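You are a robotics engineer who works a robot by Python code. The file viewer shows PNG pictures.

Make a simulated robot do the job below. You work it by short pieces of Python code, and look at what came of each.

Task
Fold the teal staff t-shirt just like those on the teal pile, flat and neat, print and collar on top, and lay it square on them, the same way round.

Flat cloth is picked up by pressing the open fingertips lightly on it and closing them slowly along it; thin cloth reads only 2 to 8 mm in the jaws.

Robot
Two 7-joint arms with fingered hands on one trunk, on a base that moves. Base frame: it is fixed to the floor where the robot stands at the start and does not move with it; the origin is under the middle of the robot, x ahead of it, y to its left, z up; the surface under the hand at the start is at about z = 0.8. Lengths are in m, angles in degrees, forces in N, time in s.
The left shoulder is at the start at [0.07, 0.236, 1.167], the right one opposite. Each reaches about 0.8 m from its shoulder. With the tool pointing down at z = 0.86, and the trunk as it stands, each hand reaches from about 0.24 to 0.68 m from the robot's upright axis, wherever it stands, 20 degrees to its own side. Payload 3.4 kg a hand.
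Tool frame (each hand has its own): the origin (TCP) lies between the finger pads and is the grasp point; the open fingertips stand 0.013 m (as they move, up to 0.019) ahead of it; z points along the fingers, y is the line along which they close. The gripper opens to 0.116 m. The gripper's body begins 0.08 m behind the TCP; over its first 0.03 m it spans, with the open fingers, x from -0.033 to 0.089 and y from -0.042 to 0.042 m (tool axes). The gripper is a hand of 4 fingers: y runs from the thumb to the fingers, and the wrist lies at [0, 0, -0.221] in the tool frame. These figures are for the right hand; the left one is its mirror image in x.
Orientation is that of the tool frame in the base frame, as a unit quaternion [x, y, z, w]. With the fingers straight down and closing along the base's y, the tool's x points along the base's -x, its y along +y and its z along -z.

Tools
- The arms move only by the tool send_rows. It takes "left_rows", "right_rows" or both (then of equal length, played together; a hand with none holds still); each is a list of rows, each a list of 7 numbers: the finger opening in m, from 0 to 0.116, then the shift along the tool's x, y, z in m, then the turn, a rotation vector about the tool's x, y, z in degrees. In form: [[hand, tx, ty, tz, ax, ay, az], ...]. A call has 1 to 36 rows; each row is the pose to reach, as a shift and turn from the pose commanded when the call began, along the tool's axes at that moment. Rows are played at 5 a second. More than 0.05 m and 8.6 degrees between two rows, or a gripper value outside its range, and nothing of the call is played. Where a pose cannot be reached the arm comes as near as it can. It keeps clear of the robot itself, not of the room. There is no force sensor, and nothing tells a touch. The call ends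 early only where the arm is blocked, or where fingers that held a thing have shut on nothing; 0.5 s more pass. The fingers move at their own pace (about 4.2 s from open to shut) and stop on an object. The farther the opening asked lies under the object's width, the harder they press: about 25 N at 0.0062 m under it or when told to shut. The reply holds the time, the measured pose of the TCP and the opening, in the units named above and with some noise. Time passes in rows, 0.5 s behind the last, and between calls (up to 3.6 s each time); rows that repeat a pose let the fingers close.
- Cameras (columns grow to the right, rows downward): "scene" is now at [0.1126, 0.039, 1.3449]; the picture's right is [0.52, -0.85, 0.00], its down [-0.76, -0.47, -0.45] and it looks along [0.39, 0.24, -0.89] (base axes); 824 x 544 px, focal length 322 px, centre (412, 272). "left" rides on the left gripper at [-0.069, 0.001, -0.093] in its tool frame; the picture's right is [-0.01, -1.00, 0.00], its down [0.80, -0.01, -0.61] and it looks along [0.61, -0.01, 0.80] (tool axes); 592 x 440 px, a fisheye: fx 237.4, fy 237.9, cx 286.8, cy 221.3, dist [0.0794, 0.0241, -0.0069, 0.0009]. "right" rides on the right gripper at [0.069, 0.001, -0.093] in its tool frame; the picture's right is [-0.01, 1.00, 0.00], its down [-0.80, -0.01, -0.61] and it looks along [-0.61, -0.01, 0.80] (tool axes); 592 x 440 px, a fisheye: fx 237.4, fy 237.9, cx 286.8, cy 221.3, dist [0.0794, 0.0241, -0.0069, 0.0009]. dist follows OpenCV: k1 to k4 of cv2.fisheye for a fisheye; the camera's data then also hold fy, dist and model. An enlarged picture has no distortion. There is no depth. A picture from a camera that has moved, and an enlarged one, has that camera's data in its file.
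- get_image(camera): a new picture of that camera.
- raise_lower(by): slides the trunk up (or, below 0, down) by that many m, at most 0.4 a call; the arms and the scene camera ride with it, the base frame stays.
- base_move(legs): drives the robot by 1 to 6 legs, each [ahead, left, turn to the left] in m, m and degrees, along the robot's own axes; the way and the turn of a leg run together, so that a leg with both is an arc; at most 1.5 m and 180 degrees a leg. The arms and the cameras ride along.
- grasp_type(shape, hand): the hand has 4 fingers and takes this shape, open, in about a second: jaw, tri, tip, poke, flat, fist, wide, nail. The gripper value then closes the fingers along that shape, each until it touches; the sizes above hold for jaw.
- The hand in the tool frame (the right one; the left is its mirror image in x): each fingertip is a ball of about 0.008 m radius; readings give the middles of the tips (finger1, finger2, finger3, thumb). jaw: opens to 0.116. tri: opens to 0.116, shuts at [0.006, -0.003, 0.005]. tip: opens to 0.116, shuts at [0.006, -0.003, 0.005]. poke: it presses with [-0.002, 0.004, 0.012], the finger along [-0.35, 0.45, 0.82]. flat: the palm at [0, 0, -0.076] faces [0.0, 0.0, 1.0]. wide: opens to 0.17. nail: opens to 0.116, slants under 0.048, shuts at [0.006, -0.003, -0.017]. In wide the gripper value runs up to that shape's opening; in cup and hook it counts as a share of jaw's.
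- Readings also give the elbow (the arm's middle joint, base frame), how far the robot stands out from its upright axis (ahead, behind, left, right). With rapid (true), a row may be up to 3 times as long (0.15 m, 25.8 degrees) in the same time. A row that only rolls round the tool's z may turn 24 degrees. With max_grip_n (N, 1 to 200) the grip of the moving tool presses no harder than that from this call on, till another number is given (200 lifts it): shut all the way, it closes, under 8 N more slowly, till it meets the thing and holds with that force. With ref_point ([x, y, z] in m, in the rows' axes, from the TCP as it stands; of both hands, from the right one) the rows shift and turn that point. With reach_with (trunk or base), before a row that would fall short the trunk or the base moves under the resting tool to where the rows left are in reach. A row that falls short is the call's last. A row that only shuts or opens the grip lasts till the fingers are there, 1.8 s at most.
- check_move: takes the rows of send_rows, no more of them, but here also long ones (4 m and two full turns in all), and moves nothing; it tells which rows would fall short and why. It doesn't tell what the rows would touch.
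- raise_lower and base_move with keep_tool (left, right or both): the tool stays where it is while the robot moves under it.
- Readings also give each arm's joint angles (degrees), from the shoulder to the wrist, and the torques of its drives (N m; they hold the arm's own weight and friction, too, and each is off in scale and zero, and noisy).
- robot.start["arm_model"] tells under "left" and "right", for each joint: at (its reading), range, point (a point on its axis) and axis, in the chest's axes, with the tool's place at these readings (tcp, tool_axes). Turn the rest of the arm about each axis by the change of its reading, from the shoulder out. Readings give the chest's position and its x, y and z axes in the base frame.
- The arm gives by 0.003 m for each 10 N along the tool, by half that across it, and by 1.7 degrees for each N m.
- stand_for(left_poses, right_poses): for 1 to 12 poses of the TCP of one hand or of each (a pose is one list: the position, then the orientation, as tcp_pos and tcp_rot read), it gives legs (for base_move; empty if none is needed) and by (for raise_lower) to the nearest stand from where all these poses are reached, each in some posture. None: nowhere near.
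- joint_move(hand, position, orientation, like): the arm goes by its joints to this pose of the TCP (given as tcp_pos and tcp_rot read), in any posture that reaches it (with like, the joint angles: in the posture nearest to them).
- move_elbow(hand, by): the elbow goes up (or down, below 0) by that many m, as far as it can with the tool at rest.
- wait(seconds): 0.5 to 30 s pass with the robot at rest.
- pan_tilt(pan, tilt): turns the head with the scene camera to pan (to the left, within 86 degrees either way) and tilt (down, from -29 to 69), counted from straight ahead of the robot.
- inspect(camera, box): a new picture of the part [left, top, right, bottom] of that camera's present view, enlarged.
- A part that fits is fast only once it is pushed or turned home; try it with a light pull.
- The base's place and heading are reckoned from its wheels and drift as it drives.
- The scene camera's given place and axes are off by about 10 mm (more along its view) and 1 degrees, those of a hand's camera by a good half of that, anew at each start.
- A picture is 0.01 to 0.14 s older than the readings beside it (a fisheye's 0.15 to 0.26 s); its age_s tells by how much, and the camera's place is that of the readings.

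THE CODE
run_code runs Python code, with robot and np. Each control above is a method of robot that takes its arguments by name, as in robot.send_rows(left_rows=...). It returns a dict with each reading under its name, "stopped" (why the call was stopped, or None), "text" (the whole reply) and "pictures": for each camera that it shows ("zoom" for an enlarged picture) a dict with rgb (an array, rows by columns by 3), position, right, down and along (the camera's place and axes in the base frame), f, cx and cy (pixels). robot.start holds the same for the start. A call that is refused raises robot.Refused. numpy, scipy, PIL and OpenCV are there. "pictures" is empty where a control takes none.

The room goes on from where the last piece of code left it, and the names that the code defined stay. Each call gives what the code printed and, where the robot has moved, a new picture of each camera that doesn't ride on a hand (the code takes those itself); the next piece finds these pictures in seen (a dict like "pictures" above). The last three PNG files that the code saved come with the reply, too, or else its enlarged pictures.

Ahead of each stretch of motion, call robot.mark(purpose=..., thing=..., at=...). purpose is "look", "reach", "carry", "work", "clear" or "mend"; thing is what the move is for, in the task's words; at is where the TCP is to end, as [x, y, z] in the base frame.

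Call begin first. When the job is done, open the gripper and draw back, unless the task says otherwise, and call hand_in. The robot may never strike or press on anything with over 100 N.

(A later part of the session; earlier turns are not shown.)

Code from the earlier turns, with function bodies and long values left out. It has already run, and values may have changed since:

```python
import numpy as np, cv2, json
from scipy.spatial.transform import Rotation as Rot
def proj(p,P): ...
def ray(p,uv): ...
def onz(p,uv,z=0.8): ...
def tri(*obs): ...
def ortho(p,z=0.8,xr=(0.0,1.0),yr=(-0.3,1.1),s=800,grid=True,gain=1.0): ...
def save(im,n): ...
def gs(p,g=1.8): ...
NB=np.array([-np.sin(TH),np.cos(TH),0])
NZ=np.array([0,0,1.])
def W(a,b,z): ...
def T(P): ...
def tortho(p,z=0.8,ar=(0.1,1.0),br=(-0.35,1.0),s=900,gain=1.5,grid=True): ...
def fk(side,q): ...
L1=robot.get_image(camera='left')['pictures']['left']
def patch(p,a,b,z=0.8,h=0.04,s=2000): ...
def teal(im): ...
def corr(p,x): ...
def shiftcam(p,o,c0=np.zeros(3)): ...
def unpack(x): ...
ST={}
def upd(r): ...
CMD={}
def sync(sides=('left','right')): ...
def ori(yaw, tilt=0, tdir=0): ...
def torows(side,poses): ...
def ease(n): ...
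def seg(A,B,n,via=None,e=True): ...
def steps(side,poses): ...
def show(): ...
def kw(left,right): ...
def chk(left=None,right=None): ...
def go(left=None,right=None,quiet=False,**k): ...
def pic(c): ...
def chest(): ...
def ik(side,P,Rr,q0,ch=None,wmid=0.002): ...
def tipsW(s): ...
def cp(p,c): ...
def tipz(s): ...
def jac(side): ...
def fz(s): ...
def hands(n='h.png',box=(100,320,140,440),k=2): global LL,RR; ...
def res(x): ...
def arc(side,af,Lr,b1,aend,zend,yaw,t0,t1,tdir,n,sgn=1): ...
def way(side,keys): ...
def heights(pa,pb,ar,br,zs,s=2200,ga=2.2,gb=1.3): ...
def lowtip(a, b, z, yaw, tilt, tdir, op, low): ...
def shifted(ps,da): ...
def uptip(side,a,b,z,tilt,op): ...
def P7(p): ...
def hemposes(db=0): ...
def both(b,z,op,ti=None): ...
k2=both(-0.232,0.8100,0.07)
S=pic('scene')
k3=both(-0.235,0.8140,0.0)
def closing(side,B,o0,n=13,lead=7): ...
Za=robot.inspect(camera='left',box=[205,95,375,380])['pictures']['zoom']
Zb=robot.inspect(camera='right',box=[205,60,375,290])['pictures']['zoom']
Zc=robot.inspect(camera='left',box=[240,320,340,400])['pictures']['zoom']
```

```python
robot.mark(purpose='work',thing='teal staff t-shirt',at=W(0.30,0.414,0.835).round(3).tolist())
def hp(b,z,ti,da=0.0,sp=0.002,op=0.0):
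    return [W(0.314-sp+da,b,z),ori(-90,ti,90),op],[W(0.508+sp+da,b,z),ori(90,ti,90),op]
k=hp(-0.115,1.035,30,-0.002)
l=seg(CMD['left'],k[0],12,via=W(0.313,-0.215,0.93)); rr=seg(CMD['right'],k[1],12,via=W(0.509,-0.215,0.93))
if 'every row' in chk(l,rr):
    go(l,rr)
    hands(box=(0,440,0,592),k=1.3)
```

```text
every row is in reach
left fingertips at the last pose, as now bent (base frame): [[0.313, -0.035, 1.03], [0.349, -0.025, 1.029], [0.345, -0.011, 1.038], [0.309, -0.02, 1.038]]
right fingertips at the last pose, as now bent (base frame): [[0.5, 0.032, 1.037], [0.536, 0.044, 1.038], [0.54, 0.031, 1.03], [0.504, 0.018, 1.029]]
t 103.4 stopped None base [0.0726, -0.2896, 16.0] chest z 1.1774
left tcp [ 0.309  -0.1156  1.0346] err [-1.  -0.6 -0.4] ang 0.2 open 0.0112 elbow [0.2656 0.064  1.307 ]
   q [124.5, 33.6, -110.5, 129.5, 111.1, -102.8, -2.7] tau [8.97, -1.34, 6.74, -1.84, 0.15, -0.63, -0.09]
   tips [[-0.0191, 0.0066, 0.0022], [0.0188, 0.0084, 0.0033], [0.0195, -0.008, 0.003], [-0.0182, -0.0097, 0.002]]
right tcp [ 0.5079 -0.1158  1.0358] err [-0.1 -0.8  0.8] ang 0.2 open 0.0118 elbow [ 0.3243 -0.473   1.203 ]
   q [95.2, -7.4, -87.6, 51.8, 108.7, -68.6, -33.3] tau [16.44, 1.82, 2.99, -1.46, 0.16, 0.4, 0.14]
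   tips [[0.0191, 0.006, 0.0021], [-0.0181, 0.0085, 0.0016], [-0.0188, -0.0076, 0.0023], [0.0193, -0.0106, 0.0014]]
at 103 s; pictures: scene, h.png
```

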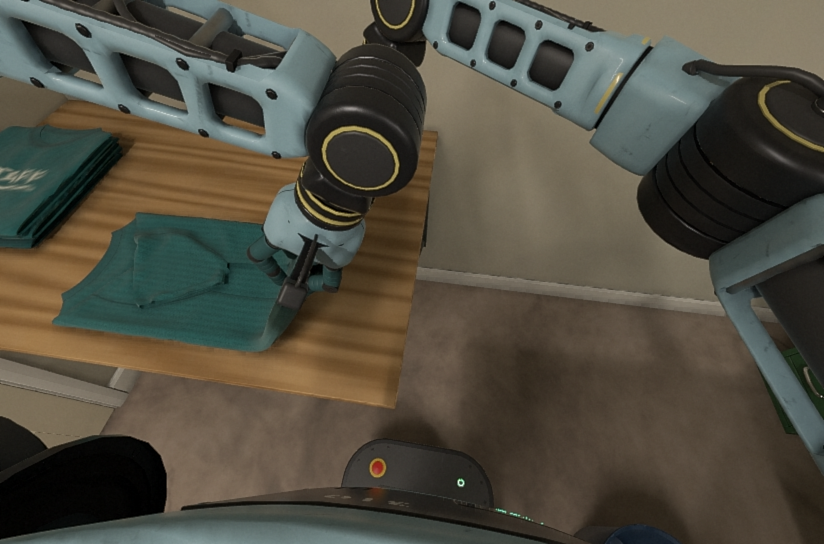

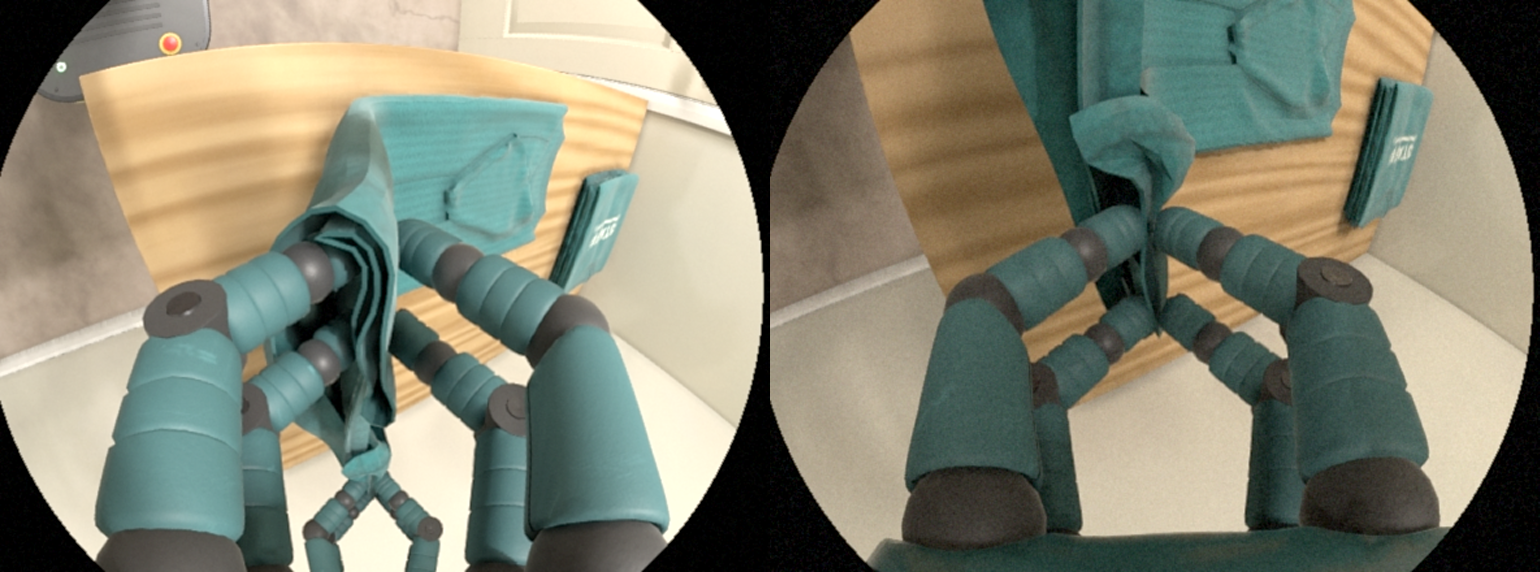

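```python
S=pic('scene'); save(tortho(cp(S,'s'),0.805,(0.15,0.65),(-0.1,0.6),1600,2.1),'o.png')
def stand(a,b,turn,z=1.177):
    return (W(a,b,z),Rot.from_euler('z',16.3+turn,degrees=True).as_matrix())
def trial(ch,Ls,Rs,seeds=None,pr=True):
    out=[]
    for s,ps in(('left',Ls),('right',Rs)):
        q=np.array(ST[s+'_joint angles']) if seeds is None else np.array(seeds[s],float); em=0; eb=-9
        for p in ps:
            q,e,el=ik(s,p[0],p[1],q,ch); em=max(em,e); eb=max(eb,el[1])
        out.append('%s q %s err %.3f elbow b<=%.2f'%(s[0],q.round(0).astype(int),em,eb))
    print('   ',' | '.join(out))
ks=[hp(0.27,1.035,30,-0.008),hp(0.36,0.93,5,-0.011),hp(0.414,0.835,-15,-0.013),hp(0.47,0.835,0,-0.013)]
for a,b,t in((0,0.30,0),(0,0.36,0),(0.04,0.30,0),(0.02,0.27,10),(0.02,0.24,18),(0.05,0.24,10)):
    print(a,b,t); trial(stand(a,b,t),[k[0] for k in ks[:3]],[k[1] for k in ks[:3]]); trial(stand(a,b,t),[k[0] for k in ks],[k[1] for k in ks])
```

```text
0 0.3 0
    l q [  98   53 -128  136   71  -50   -5] err 0.000 elbow b<=0.74 | r q [ 73 -22 -90  37  68 -89 -30] err 0.019 elbow b<=0.19
    l q [ 102   52 -131  136   72  -63   -4] err 0.000 elbow b<=0.74 | r q [ 74 -22 -90  37  75 -76 -30] err 0.019 elbow b<=0.19
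0 0.36 0
    l q [  83   43 -112  131   68  -59    2] err 0.001 elbow b<=0.76 | r q [  81  -21 -109   35   90  -86  -33] err 0.000 elbow b<=0.25
    l q [  88   42 -114  132   71  -72    3] err 0.001 elbow b<=0.76 | r q [  80  -19 -103   37   92  -76  -33] err 0.000 elbow b<=0.25
0.04 0.3 0
    l q [ 100   54 -133  143   63  -50    4] err 0.000 elbow b<=0.74 | r q [ 72 -22 -90  43  67 -93 -24] err 0.010 elbow b<=0.19
    l q [ 103   52 -134  143   67  -64    3] err 0.002 elbow b<=0.74 | r q [ 72 -22 -90  43  74 -80 -24] err 0.010 elbow b<=0.19
0.02 0.27 10
    l q [  97   47 -126  132   77  -50  -15] err 0.000 elbow b<=0.73 | r q [ 74 -22 -91  30  72 -93 -26] err 0.002 elbow b<=0.22
    l q [ 102   45 -129  133   75  -62  -11] err 0.000 elbow b<=0.73 | r q [ 74 -22 -90  30  77 -81 -27] err 0.002 elbow b<=0.22
0.02 0.24 18
    l q [  95   43 -122  126   84  -51  -27] err 0.000 elbow b<=0.71 | r q [  81  -16 -107   35   92  -88  -20] err 0.000 elbow b<=0.21
    l q [ 100   41 -126  127   79  -62  -22] err 0.000 elbow b<=0.71 | r q [  80  -14 -103   37   92  -76  -20] err 0.000 elbow b<=0.21
0.05 0.24 10
    l q [ 100   57 -131  139   73  -50  -17] err 0.000 elbow b<=0.72 | r q [ 73 -22 -90  37  70 -93 -19] err 0.007 elbow b<=0.18
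    l q [ 104   55 -134  140   70  -63  -14] err 0.000 elbow b<=0.72 | r q [ 73 -22 -90  37  75 -80 -20] err 0.007 elbow b<=0.18
at 103 s; pictures: o.png
```

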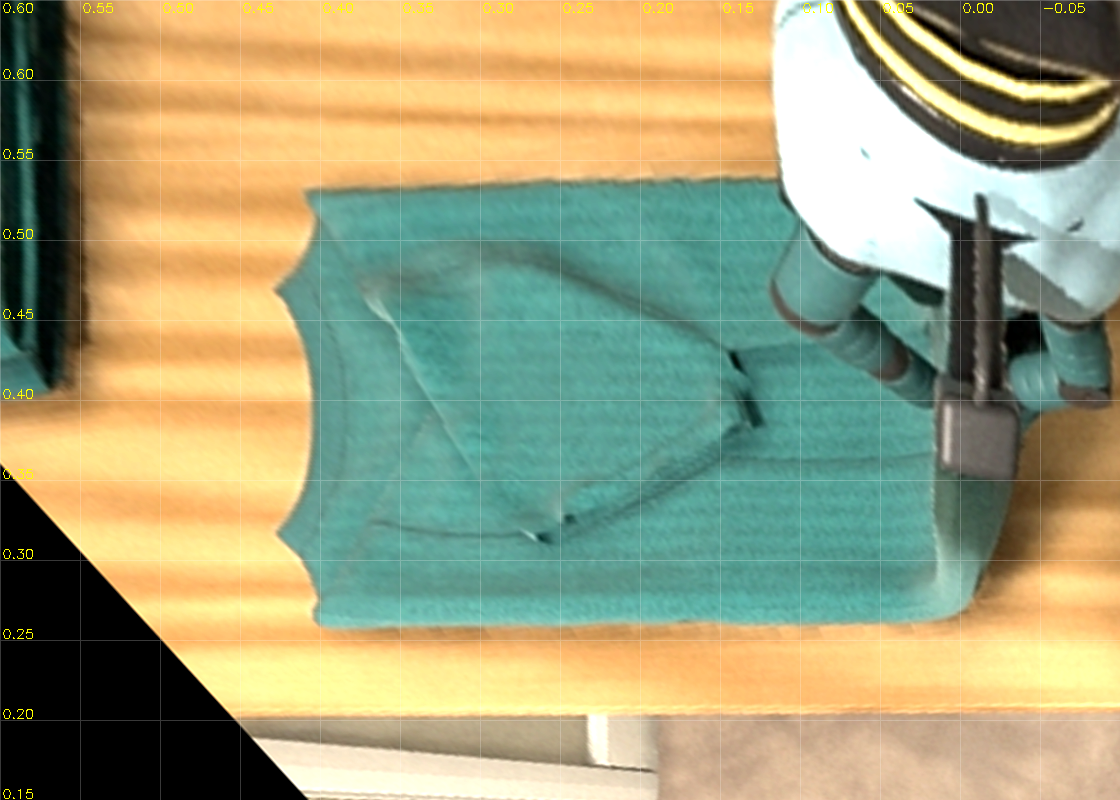

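```python
for uv in [(15,240),(40,212),(5,250)]:
    d=ray(L1,uv); t=(0.86-L1['position']@NB)/(d@NB); print('handle',T(L1['position']+t*d))
r=upd(robot.base_move(legs=[[-0.004,0.375,0.0]])); sync(); show()
S=pic('scene'); save(tortho(cp(S,'s'),0.805,(0.15,0.65),(-0.1,0.6),1600,2.1),'o.png'); hands(box=(0,440,0,592),k=1.3)
```

```text
handle [0.1243 0.86   1.0468]
handle [0.1301 0.86   0.9837]
handle [0.1243 0.86   1.0686]
t 106.1 stopped None base [-0.0306, 0.0608, 15.8] chest z 1.1774
left tcp [0.309  0.2429 1.0351] err [0. 0. 0.] ang 0.0 open 0.0112 elbow [0.268  0.4249 1.307 ]
   q [124.5, 33.4, -110.4, 129.4, 111.1, -102.8, -2.6] tau [9.44, -0.92, 6.33, -1.61, 0.05, -0.66, -0.12]
   tips [[-0.0191, 0.0066, 0.0022], [0.0188, 0.0084, 0.0033], [0.0195, -0.008, 0.003], [-0.0182, -0.0097, 0.002]]
right tcp [0.5079 0.2406 1.0362] err [0. 0. 0.] ang 0.0 open 0.0118 elbow [ 0.3196 -0.1112  1.203 ]
   q [95.1, -7.8, -87.4, 50.9, 109.1, -69.2, -33.7] tau [16.08, 0.9, 2.69, -1.45, 0.23, 0.37, 0.11]
   tips [[0.0191, 0.006, 0.0021], [-0.0181, 0.0085, 0.0016], [-0.0188, -0.0076, 0.0023], [0.0193, -0.0106, 0.0014]]
at 107 s; pictures: scene, o.png, h.png
```

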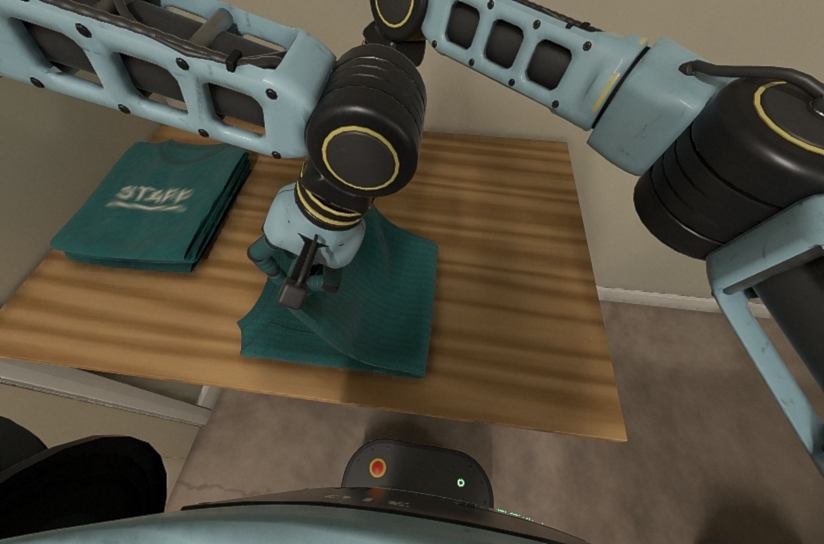

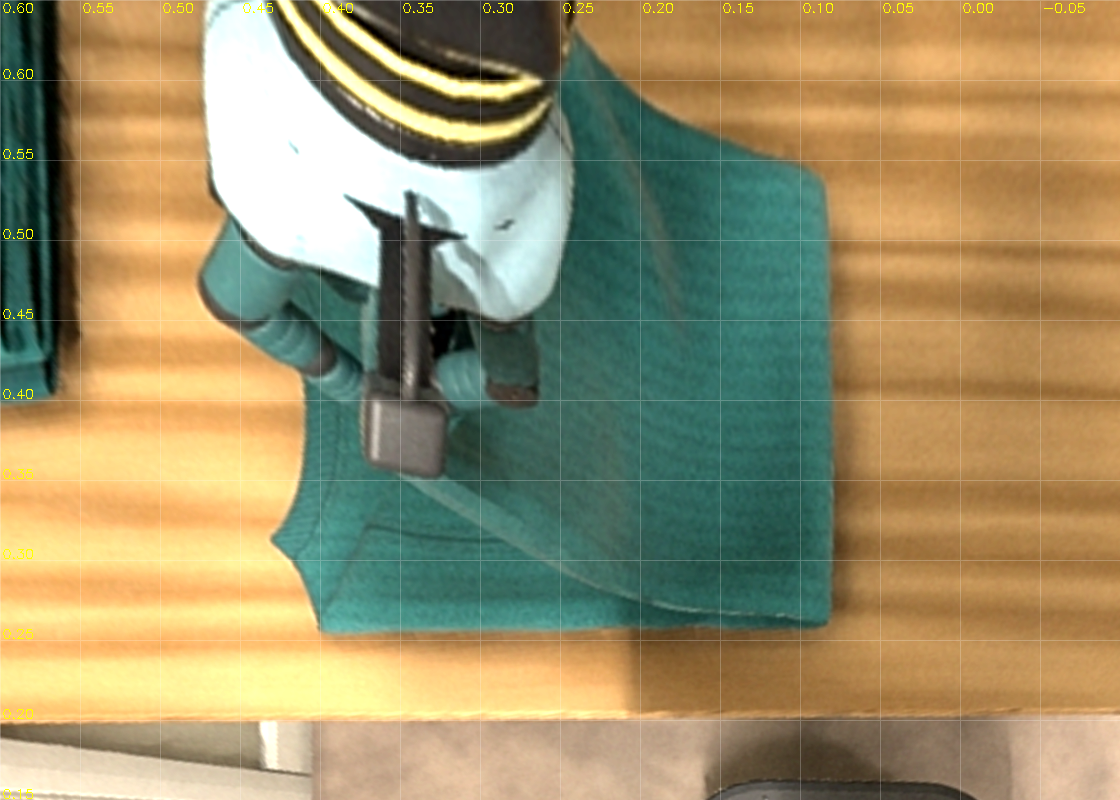

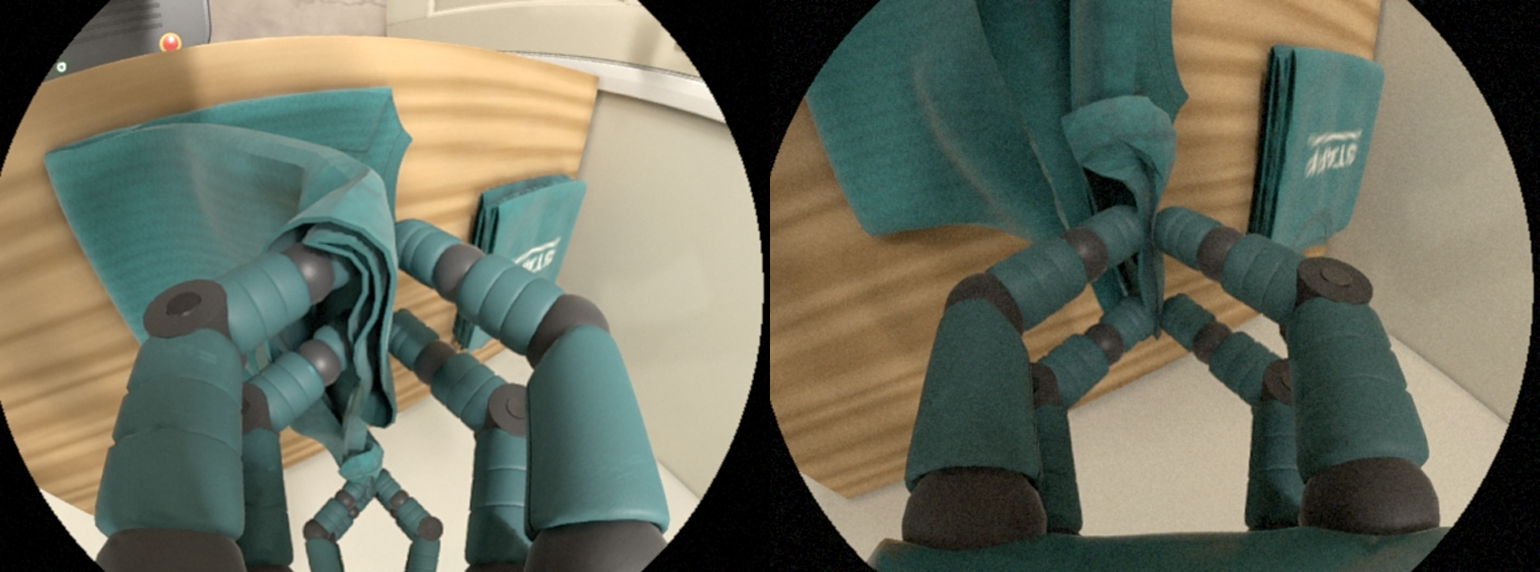

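```python
def basepose():
    x,y,h=ST['robot x, y, heading']; return np.array([x,y,0.]),h
def virt(ps,a,b,turn):
    p0,h0=basepose(); p1=W(a,b,0); h1=16.3+turn
    Rz=Rot.from_euler('z',h0-h1,degrees=True)
    return [[p0+Rz.apply(p-p1),Rz*Rr,o] for p,Rr,o in ps]
def vchk(Ls,Rs,a,b,turn):
    t=robot.check_move(**kw(virt(Ls,a,b,turn),virt(Rs,a,b,turn)))['text']
    return ' / '.join(x[:170] for x in t.split('\n') if 'fingertips' not in x)
def leg(a,b,turn):
    p0,h0=basepose(); d=W(a,b,0)-p0; dt=16.3+turn-h0
    v=Rot.from_euler('z',-(h0+dt/2),degrees=True).apply(d); x=np.radians(dt)/2
    k=1 if abs(x)<1e-4 else x/np.sin(x)
    return [float(v[0]*k),float(v[1]*k),float(dt)]
ks=[hp(0.33,0.94,10,-0.012),hp(0.405,0.84,-10,-0.016),hp(0.46,0.84,0,-0.016)]
for st in((0.0,0.26,15),(-0.02,0.30,12),(0.0,0.24,20),(-0.03,0.33,8),(0,0.33,0)):
    print(st,'now:',vchk([CMD['left']]+[k[0] for k in ks],[CMD['right']]+[k[1] for k in ks],*st))
```

```text
(0.0, 0.26, 15) now: left hand would fall short: row 1 (row 1: the arm would meet the robot's body; short by 0.02 m and 1.0 degrees; another posture of the arm reaches the last pose; with rea
(-0.02, 0.3, 12) now: left hand would fall short: row 1 (row 1: the arm would meet the robot's body; short by 0.043 m and 2.0 degrees; another posture of the arm reaches the last pose; with re
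(0.0, 0.24, 20) now: left hand would fall short: row 1 (row 1: the arm would meet the robot's body; short by 0.022 m and 2.0 degrees; another posture of the arm reaches the last pose; with re
(-0.03, 0.33, 8) now: left hand would fall short: row 1 (row 1: the arm would meet the robot's body; short by 0.054 m and 1.0 degrees; another posture of the arm reaches the last pose; with re
(0, 0.33, 0) now: right hand would fall short: row 4 (row 4: the arm would meet the robot's body; short by 0.026 m and 5.0 degrees; the last pose is in reach with the trunk moved by -0.05
at 107 s; pictures: scene
```

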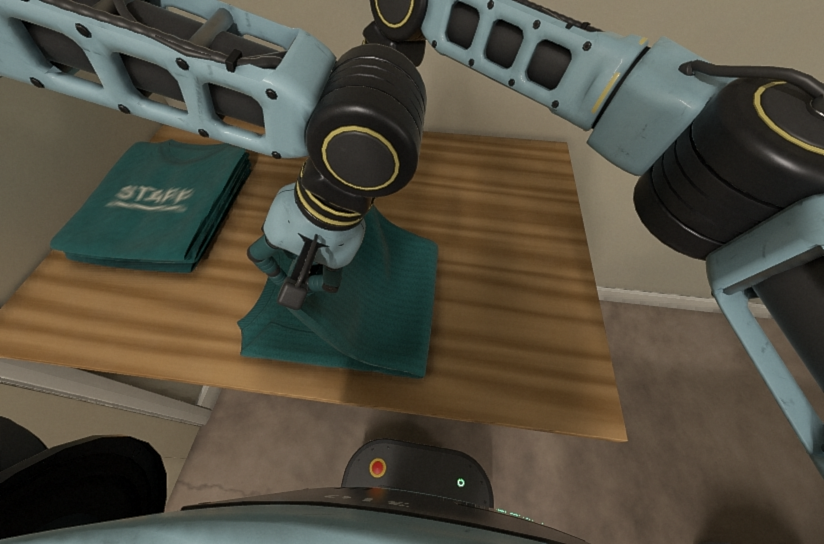

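```python
ks=[hp(0.33,0.94,10,-0.012),hp(0.405,0.84,-10,-0.016),hp(0.46,0.84,8,-0.016),hp(0.47,0.90,15,-0.016)]
for st in((0,0.33,0),(0,0.345,0),(0.0,0.32,3),(0.02,0.33,0)):
    print(st,'now:',vchk([CMD['left']]+[k[0] for k in ks],[CMD['right']]+[k[1] for k in ks],*st))
    trial(stand(*st),[CMD['left']]+[k[0] for k in ks],[CMD['right']]+[k[1] for k in ks])
```

```text
(0, 0.33, 0) now: every row is in reach
    l q [ 101   36 -113  134   87  -87    7] err 0.000 elbow b<=0.73 | r q [ 85  -7 -95  56  95 -70 -28] err 0.000 elbow b<=0.21
(0, 0.345, 0) now: left hand would fall short: row 1 (row 1: the arm would meet the robot's body; short by 0.022 m and 0.0 degrees; another posture of the arm reaches the last pose; with re
    l q [  96   33 -109  132   86  -90    8] err 0.007 elbow b<=0.73 | r q [ 85  -4 -95  60  95 -70 -27] err 0.000 elbow b<=0.20
(0.0, 0.32, 3) now: left hand would fall short: row 1 (row 1: the arm would meet the robot's body; short by 0.02 m and 0.0 degrees; another posture of the arm reaches the last pose; with rea
    l q [  97   35 -110  132   85  -89    4] err 0.002 elbow b<=0.73 | r q [ 85  -4 -95  59  95 -70 -25] err 0.000 elbow b<=0.20
(0.02, 0.33, 0) now: every row is in reach
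    l q [ 100   35 -113  137   86  -87   11] err 0.000 elbow b<=0.73 | r q [ 85  -5 -96  63  94 -69 -23] err 0.000 elbow b<=0.19
at 107 s; pictures: scene
```

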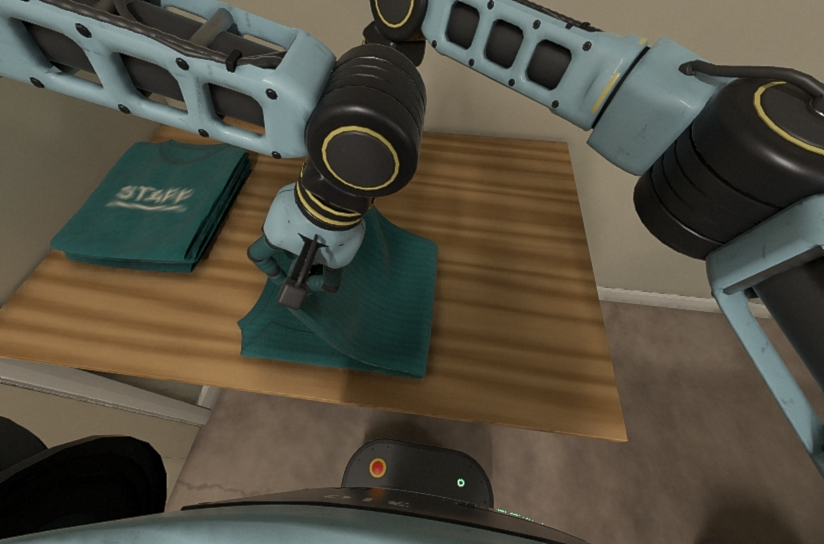

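```python
r=upd(robot.base_move(legs=[leg(0.01,0.325,0)],keep_tool='both')); 
for s in('left','right'):
    if np.linalg.norm(np.array(ST[s+'_tcp_pos'])-CMD[s][0])>0.003: print('resync',s); sync([s])
show()
k=hp(0.398,0.845,-8,-0.016)
l=seg(CMD['left'],k[0],12); rr=seg(CMD['right'],k[1],12)
if 'every row' in chk(l,rr):
    go(l,rr)
S=pic('scene'); save(tortho(cp(S,'s'),0.81,(0.15,0.65),(-0.0,0.6),1600,2.1),'o.png'); hands(box=(0,440,0,592),k=1.3)
```

```text
resync left
resync right
t 112.5 stopped None base [-0.0726, 0.286, 16.1] chest z 1.1765
left tcp [0.31   0.2483 1.0345] err [0. 0. 0.] ang 0.0 open 0.0112 elbow [0.3105 0.4385 1.29  ]
   q [117.4, -14.5, -100.3, 87.2, 120.7, -105.2, 5.1] tau [8.91, 2.26, 7.3, -2.13, 0.16, -0.57, -0.11]
   tips [[-0.0191, 0.0066, 0.0022], [0.0188, 0.0084, 0.0033], [0.0195, -0.008, 0.003], [-0.0182, -0.0097, 0.002]]
right tcp [0.5086 0.247  1.0355] err [0. 0. 0.] ang 0.0 open 0.0118 elbow [ 0.3059 -0.0905  1.192 ]
   q [93.3, 39.6, -85.3, 93.7, 110.9, -72.1, -37.2] tau [15.48, 0.37, 3.91, -1.55, 0.28, 0.34, 0.09]
   tips [[0.0191, 0.006, 0.0021], [-0.0181, 0.0085, 0.0016], [-0.0188, -0.0076, 0.0023], [0.0193, -0.0106, 0.0014]]
every row is in reach
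left fingertips at the last pose, as now bent (base frame): [[0.156, 0.455, 0.844], [0.193, 0.464, 0.843], [0.189, 0.479, 0.841], [0.153, 0.47, 0.841]]
right fingertips at the last pose, as now bent (base frame): [[0.343, 0.523, 0.842], [0.378, 0.535, 0.841], [0.383, 0.52, 0.844], [0.347, 0.507, 0.844]]
t 115.6 stopped None base [-0.0727, 0.286, 16.1] chest z 1.1772
left tcp [0.2965 0.3994 0.8449] err [ 0.5  1.4 -0.1] ang 0.4 open 0.0102 elbow [0.2966 0.7009 1.205 ]
   q [101.9, 42.2, -127.2, 137.5, 72.6, -55.9, 6.6] tau [8.29, -0.94, 6.12, 1.93, 0.05, 0.06, -0.11]
   tips [[-0.0181, 0.008, 0.0029], [0.0196, 0.0085, 0.0028], [0.019, -0.0067, 0.0019], [-0.0182, -0.0097, 0.002]]
right tcp [0.4945 0.3996 0.844 ] err [ 0.5  1.6 -1. ] ang 0.2 open 0.0115 elbow [0.3179 0.1894 1.136 ]
   q [82.2, -22.0, -107.0, 37.4, 92.7, -82.8, -29.5] tau [15.25, 0.03, 1.4, -1.36, -0.25, 0.08, 0.15]
   tips [[0.0185, 0.005, 0.0029], [-0.0181, 0.0085, 0.0016], [-0.0188, -0.0076, 0.0023], [0.0196, -0.0109, 0.0035]]
at 116 s; pictures: scene, o.png, h.png
```

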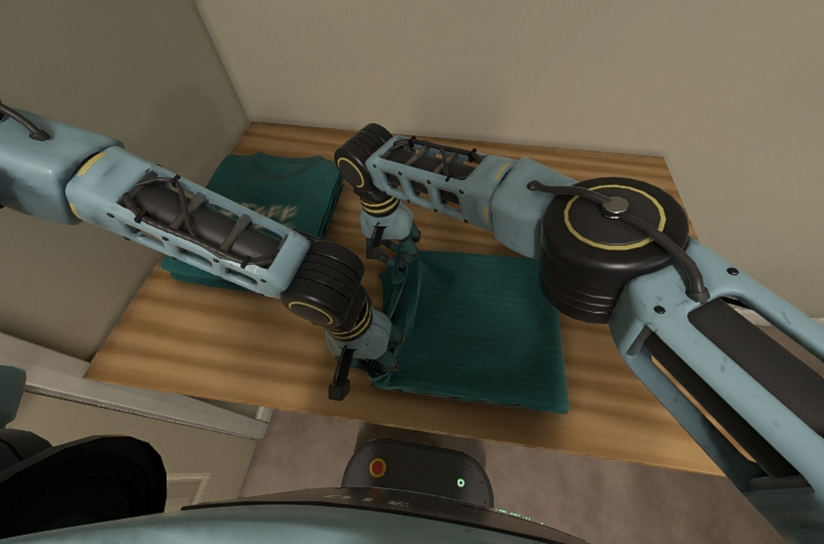

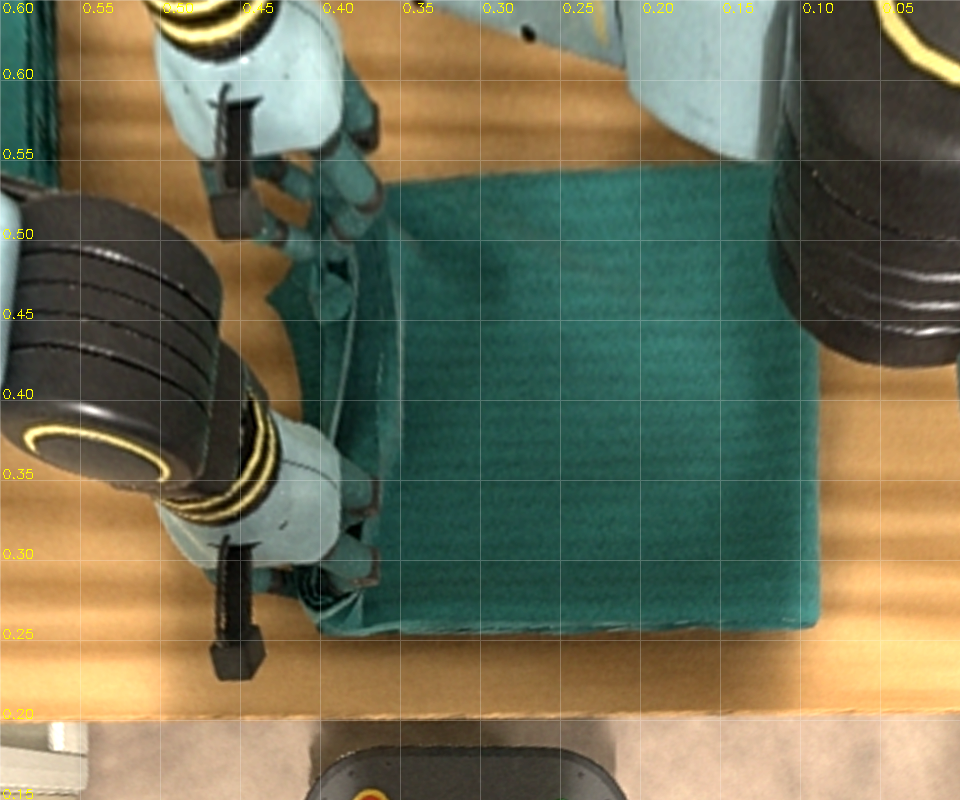

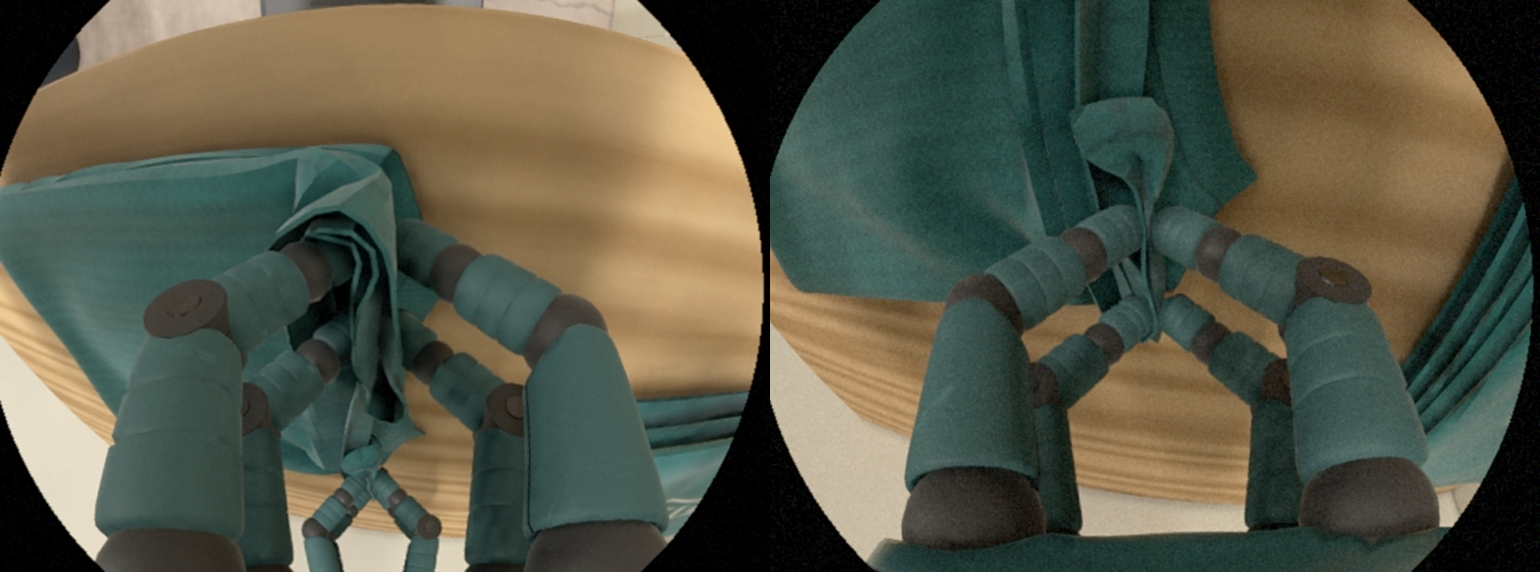

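```python
Za=robot.inspect(camera='scene',box=[330,230,470,400])['pictures']['zoom']; save(gs(Za,3.0),'z1.png')
Zb=robot.inspect(camera='right',box=[110,0,390,280])['pictures']['zoom']; save(gs(Zb,2.8),'z2.png')
Zc=robot.inspect(camera='left',box=[170,90,370,390])['pictures']['zoom']; save(gs(Zc,2.2),'z3.png')
```

```text
at 120 s; pictures: z1.png, z2.png, z3.png
```

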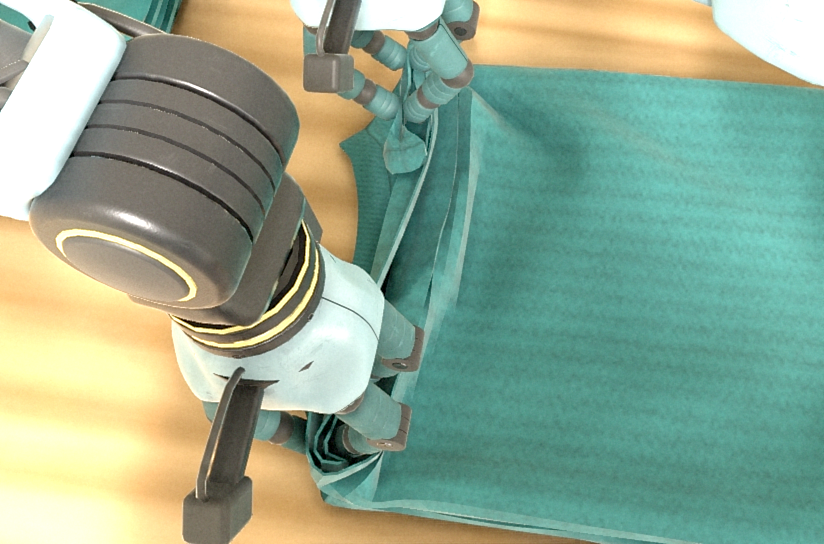

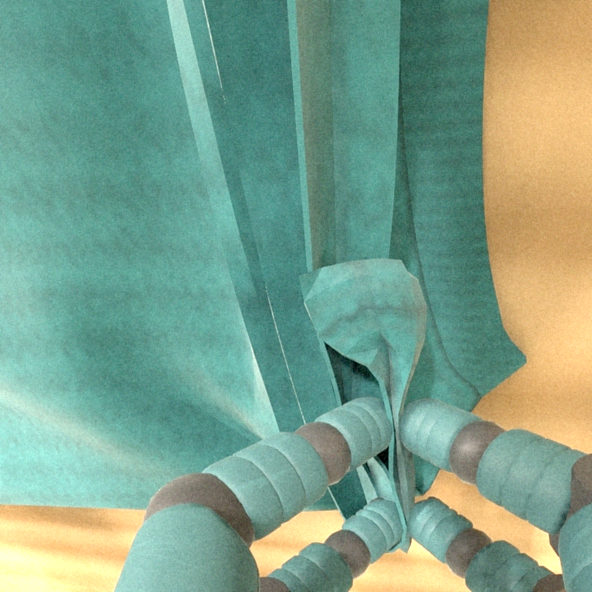

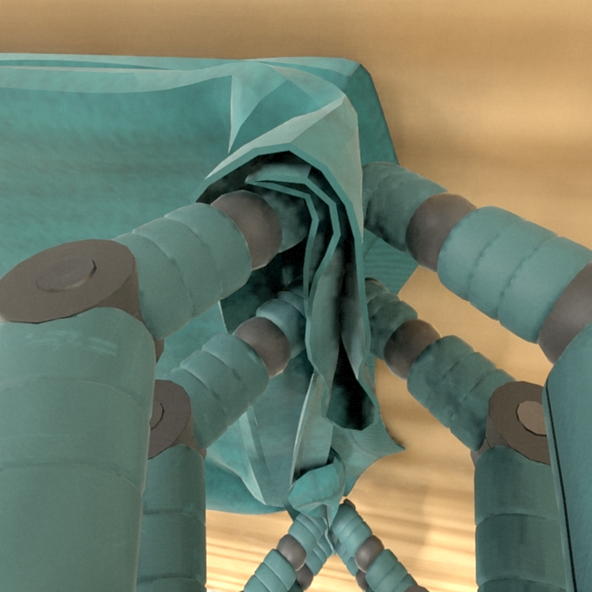

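```python
robot.mark(purpose='clear',thing='teal staff t-shirt',at=W(0.30,0.46,0.92).round(3).tolist())
keys=[(hp(0.401,0.835,-6,-0.016,op=0.0),2),(hp(0.418,0.833,-1,-0.016,op=0.028),5),(hp(0.468,0.832,11,-0.016,op=0.03),7),(hp(0.478,0.865,14,-0.016,op=0.035),2),(hp(0.44,0.925,14,-0.016,op=0.045),4)]
l=way('left',[(k[0],n) for k,n in keys]); rr=way('right',[(k[1],n) for k,n in keys])
if 'every row' in chk(l,rr):
    go(l,rr)
S=pic('scene'); save(tortho(cp(S,'s'),0.81,(0.15,0.65),(-0.0,0.6),1600,2.1),'o.png'); hands(box=(0,440,0,592),k=1.3)
```

```text
every row is in reach
left fingertips at the last pose, as now bent (base frame): [[0.144, 0.495, 0.921], [0.181, 0.505, 0.92], [0.177, 0.52, 0.924], [0.141, 0.511, 0.925]]
right fingertips at the last pose, as now bent (base frame): [[0.331, 0.563, 0.924], [0.366, 0.576, 0.925], [0.371, 0.561, 0.921], [0.335, 0.548, 0.919]]
t 125.0 stopped None base [-0.0727, 0.286, 16.1] chest z 1.176
left tcp [0.296  0.4417 0.9245] err [-0.   1.7 -0.5] ang 0.4 open 0.0445 elbow [0.3055 0.6743 1.245 ]
   q [110.0, 36.1, -114.9, 138.3, 93.1, -83.3, 8.0] tau [9.15, -1.51, 7.07, -0.11, 0.26, -0.36, -0.11]
   tips [[-0.0189, 0.0303, 0.0043], [0.019, 0.032, 0.0047], [0.0193, -0.0303, 0.0054], [-0.0181, -0.0298, 0.0047]]
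right tcp [0.494  0.442  0.9249] err [ 0.   2.  -0.1] ang 0.1 open 0.0442 elbow [0.3468 0.1205 1.169 ]
   q [89.0, -6.5, -95.7, 60.8, 97.4, -71.8, -24.1] tau [15.61, 1.25, 3.3, -1.59, 0.1, 0.16, 0.08]
   tips [[0.0191, 0.03, 0.0047], [-0.0193, 0.0296, 0.0054], [-0.0194, -0.0314, 0.0055], [0.019, -0.0303, 0.0049]]
at 125 s; pictures: scene, o.png, h.png
```

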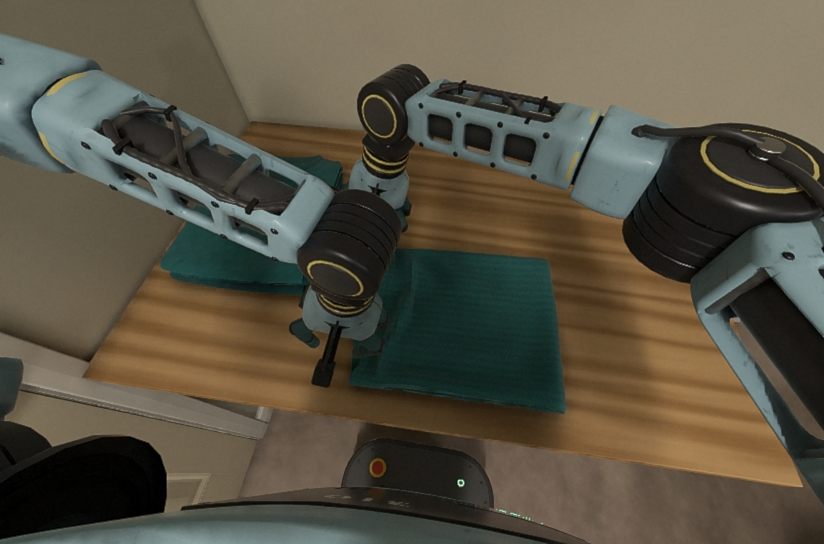

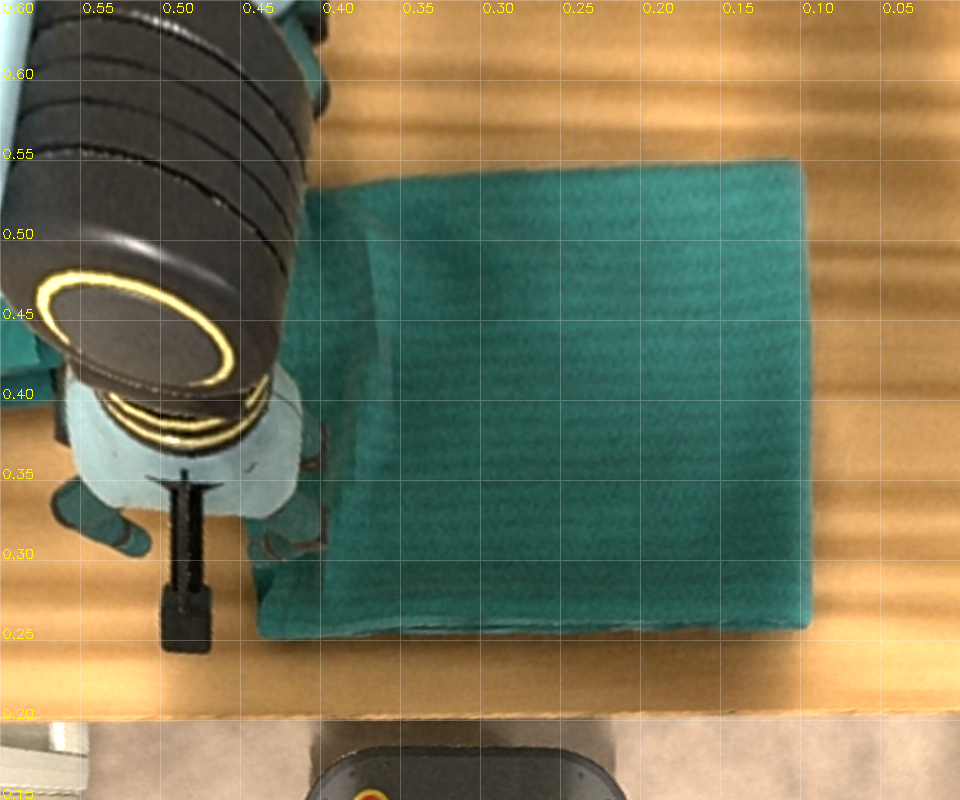

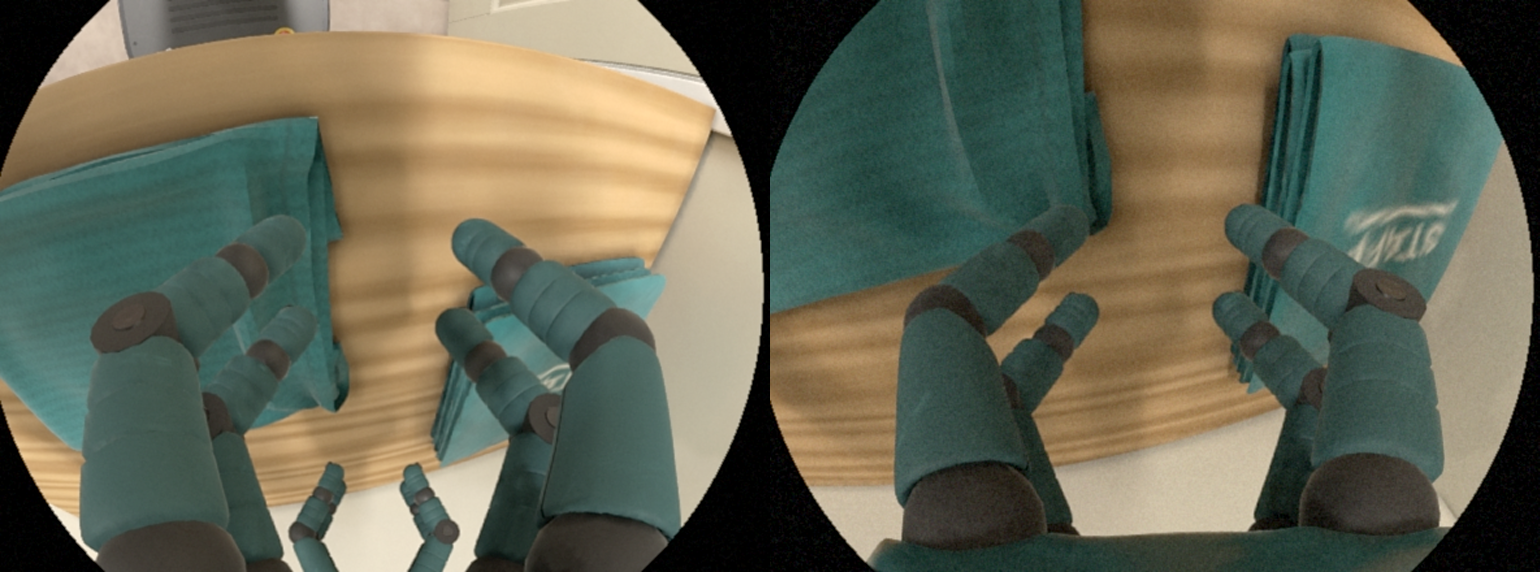

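```python
i1=tortho(cp(LL,'l'),0.812,(0.2,0.6),(0.25,0.62),1800,1.5); i2=tortho(cp(RR,'r'),0.812,(0.2,0.6),(0.25,0.62),1800,1.9)
save(np.hstack([i1,i2]),'h2.png')
Zb=robot.inspect(camera='left',box=[150,70,330,340])['pictures']['zoom']; save(gs(Zb,2.2),'z2.png')
Zc=robot.inspect(camera='right',box=[350,10,570,320])['pictures']['zoom']; save(gs(Zc,2.4),'z3.png')
```

```text
at 125 s; pictures: h2.png, z2.png, z3.png
```

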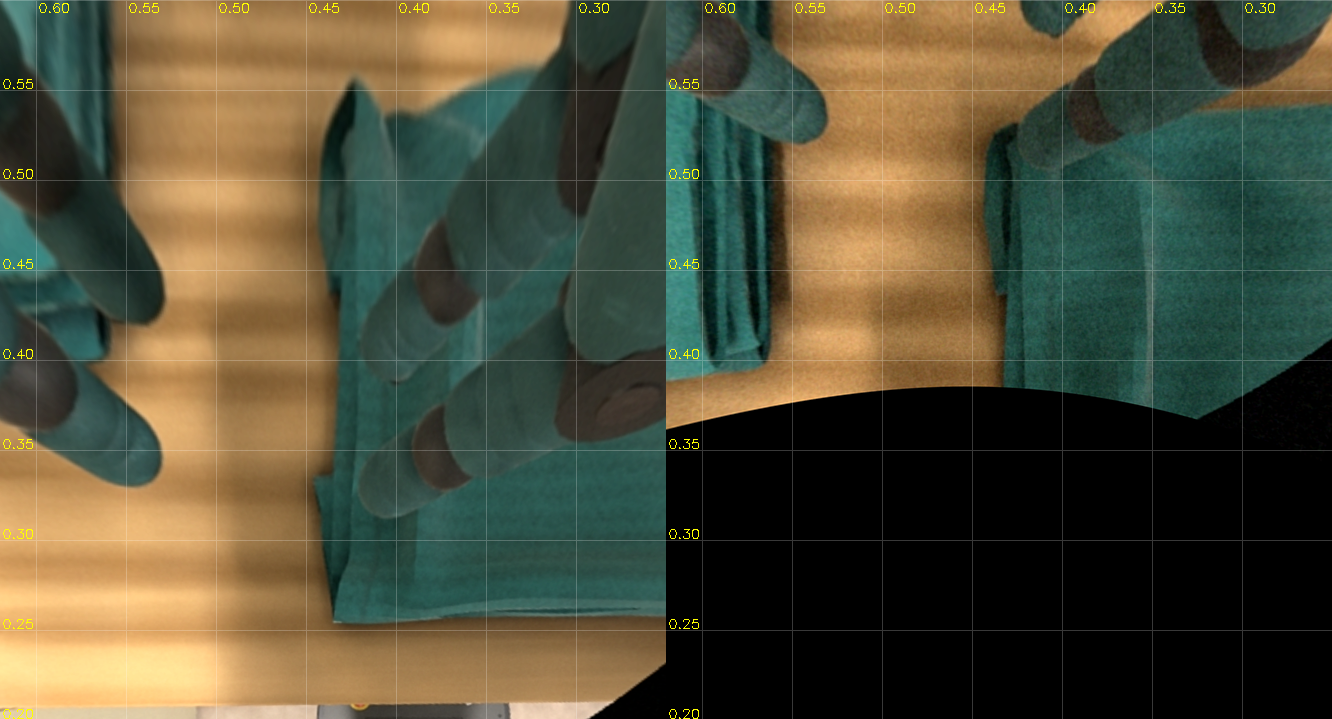

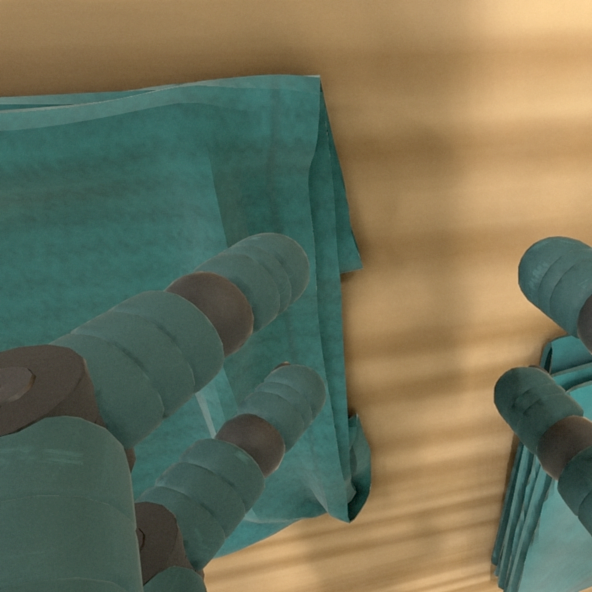

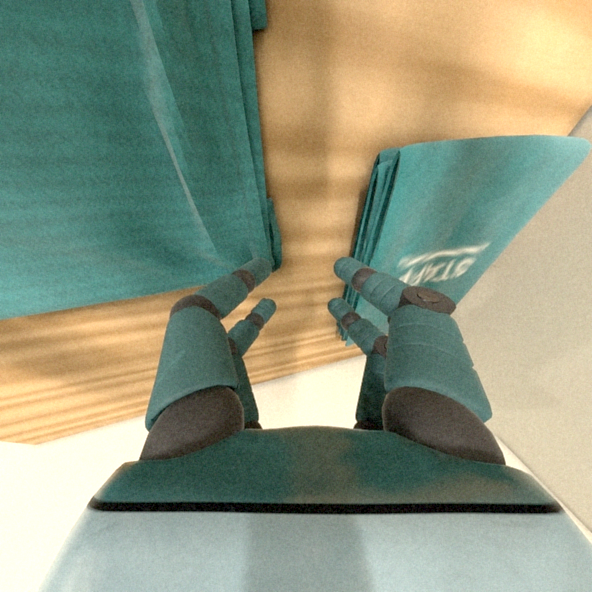

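```python
def pair(a,b,z,yaw,tilt,half=0.095,op=0.0):
    # pinch line centred on (a,b); yaw 0: line along a with the left hand far; yaw 90: line along b, left hand on the left.
    # tilt>0: fingers lean towards the print side (-b at yaw 0, +a at yaw 90)
    u=np.array([np.cos(np.radians(yaw)),np.sin(np.radians(yaw))])
    return ([W(a+half*u[0],b+half*u[1],z),ori(yaw-90,tilt,yaw-90),op],[W(a-half*u[0],b-half*u[1],z),ori(yaw+90,tilt,yaw-90),op])
def P2(ks): return [k[0] for k in ks],[k[1] for k in ks]
def sfor(ks,a,b,turn,dz=0):
    Ls,Rs=P2(ks); Ls=[[p-dz*NZ,r_,o] for p,r_,o in virt(Ls,a,b,turn)]; Rs=[[p-dz*NZ,r_,o] for p,r_,o in virt(Rs,a,b,turn)]
    return robot.stand_for(left_poses=[P7(p) for p in Ls],right_poses=[P7(p) for p in Rs])['text'].replace('\n',' ')
pick=[pair(0.399,0.10,0.88,0,-20),pair(0.399,0.10,0.815,0,-20),pair(0.399,0.18,0.95,0,-10),pair(0.42,0.24,1.06,20,10)]
for st in((0.04,0.10,0),(0.04,0.14,0),(0.07,0.16,0)):
    print(st,sfor(pick,*st)); trial(stand(*st),*P2(pick[:2]),seeds={'left':[90,10,-110,80,90,-95,-10],'right':[95,60,-110,130,100,-60,-20]})
lay=[pair(0.775,0.69,1.23,90,68),pair(0.70,0.69,1.14,90,58),pair(0.56,0.69,1.0,90,42),pair(0.415,0.69,0.868,90,25),pair(0.37,0.69,0.87,90,15)]
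for st in((0.10,0.38,22),(0.08,0.42,18),(0.06,0.42,22),(0.08,0.40,28),(0.05,0.46,15)):
    for dz in(0.05,0.13,0.2):
        print(st,dz,sfor(lay,*st,dz))
```

```text
(0.04, 0.1, 0) legs: None by: None
    l q [  83   -5 -111   65   86  -88  -18] err 0.000 elbow b<=0.30 | r q [  78   33 -114  130   57  -55   16] err 0.000 elbow b<=-0.26
(0.04, 0.14, 0) legs: [[0.075, 0.15, 0.0], [0.0, 0.0, -30.0]] by: 0.1
    l q [  80  -15 -111   52   87  -89  -21] err 0.000 elbow b<=0.29 | r q [  79   42 -115  134   57  -54   10] err 0.000 elbow b<=-0.26
(0.07, 0.16, 0) legs: None by: None
    l q [  80  -16 -111   56   87  -89  -15] err 0.000 elbow b<=0.30 | r q [  85   44 -125  141   50  -51   17] err 0.013 elbow b<=-0.25
(0.1, 0.38, 22) 0.05 legs: [[0.075, 0.15, 0.0], [0.0, 0.0, -15.0]] by: 0.1
(0.1, 0.38, 22) 0.13 legs: [[0.225, 0.15, 0.0]] by: 0.1
(0.1, 0.38, 22) 0.2 legs: [[0.15, 0.15, 0.0]] by: 0.1
(0.08, 0.42, 18) 0.05 legs: [[0.075, 0.15, 0.0], [0.0, 0.0, -15.0]] by: 0.1
(0.08, 0.42, 18) 0.13 legs: [[0.15, 0.0, 0.0]] by: 0.1
(0.08, 0.42, 18) 0.2 legs: [[0.15, 0.15, 0.0]] by: 0.1
(0.06, 0.42, 22) 0.05 legs: [[0.075, 0.075, 0.0], [0.0, 0.0, -15.0]] by: 0.1
(0.06, 0.42, 22) 0.13 legs: [[0.075, 0.075, 0.0], [0.0, 0.0, -15.0]] by: 0.0
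(0.06, 0.42, 22) 0.2 legs: [[0.225, 0.075, 0.0]] by: 0.1
(0.08, 0.4, 28) 0.05 legs: [[0.075, 0.075, 0.0], [0.0, 0.0, -15.0]] by: 0.1
(0.08, 0.4, 28) 0.13 legs: [[0.075, 0.075, 0.0], [0.0, 0.0, -15.0]] by: 0.0
(0.08, 0.4, 28) 0.2 legs: [[0.15, 0.075, 0.0]] by: 0.1
(0.05, 0.46, 15) 0.05 legs: [[0.075, 0.0, 0.0]] by: 0.1
(0.05, 0.46, 15) 0.13 legs: [[0.075, 0.0, 0.0]] by: 0.0
(0.05, 0.46, 15) 0.2 legs: [[0.15, 0.15, 0.0]] by: 0.1
at 125 s; pictures: scene
```

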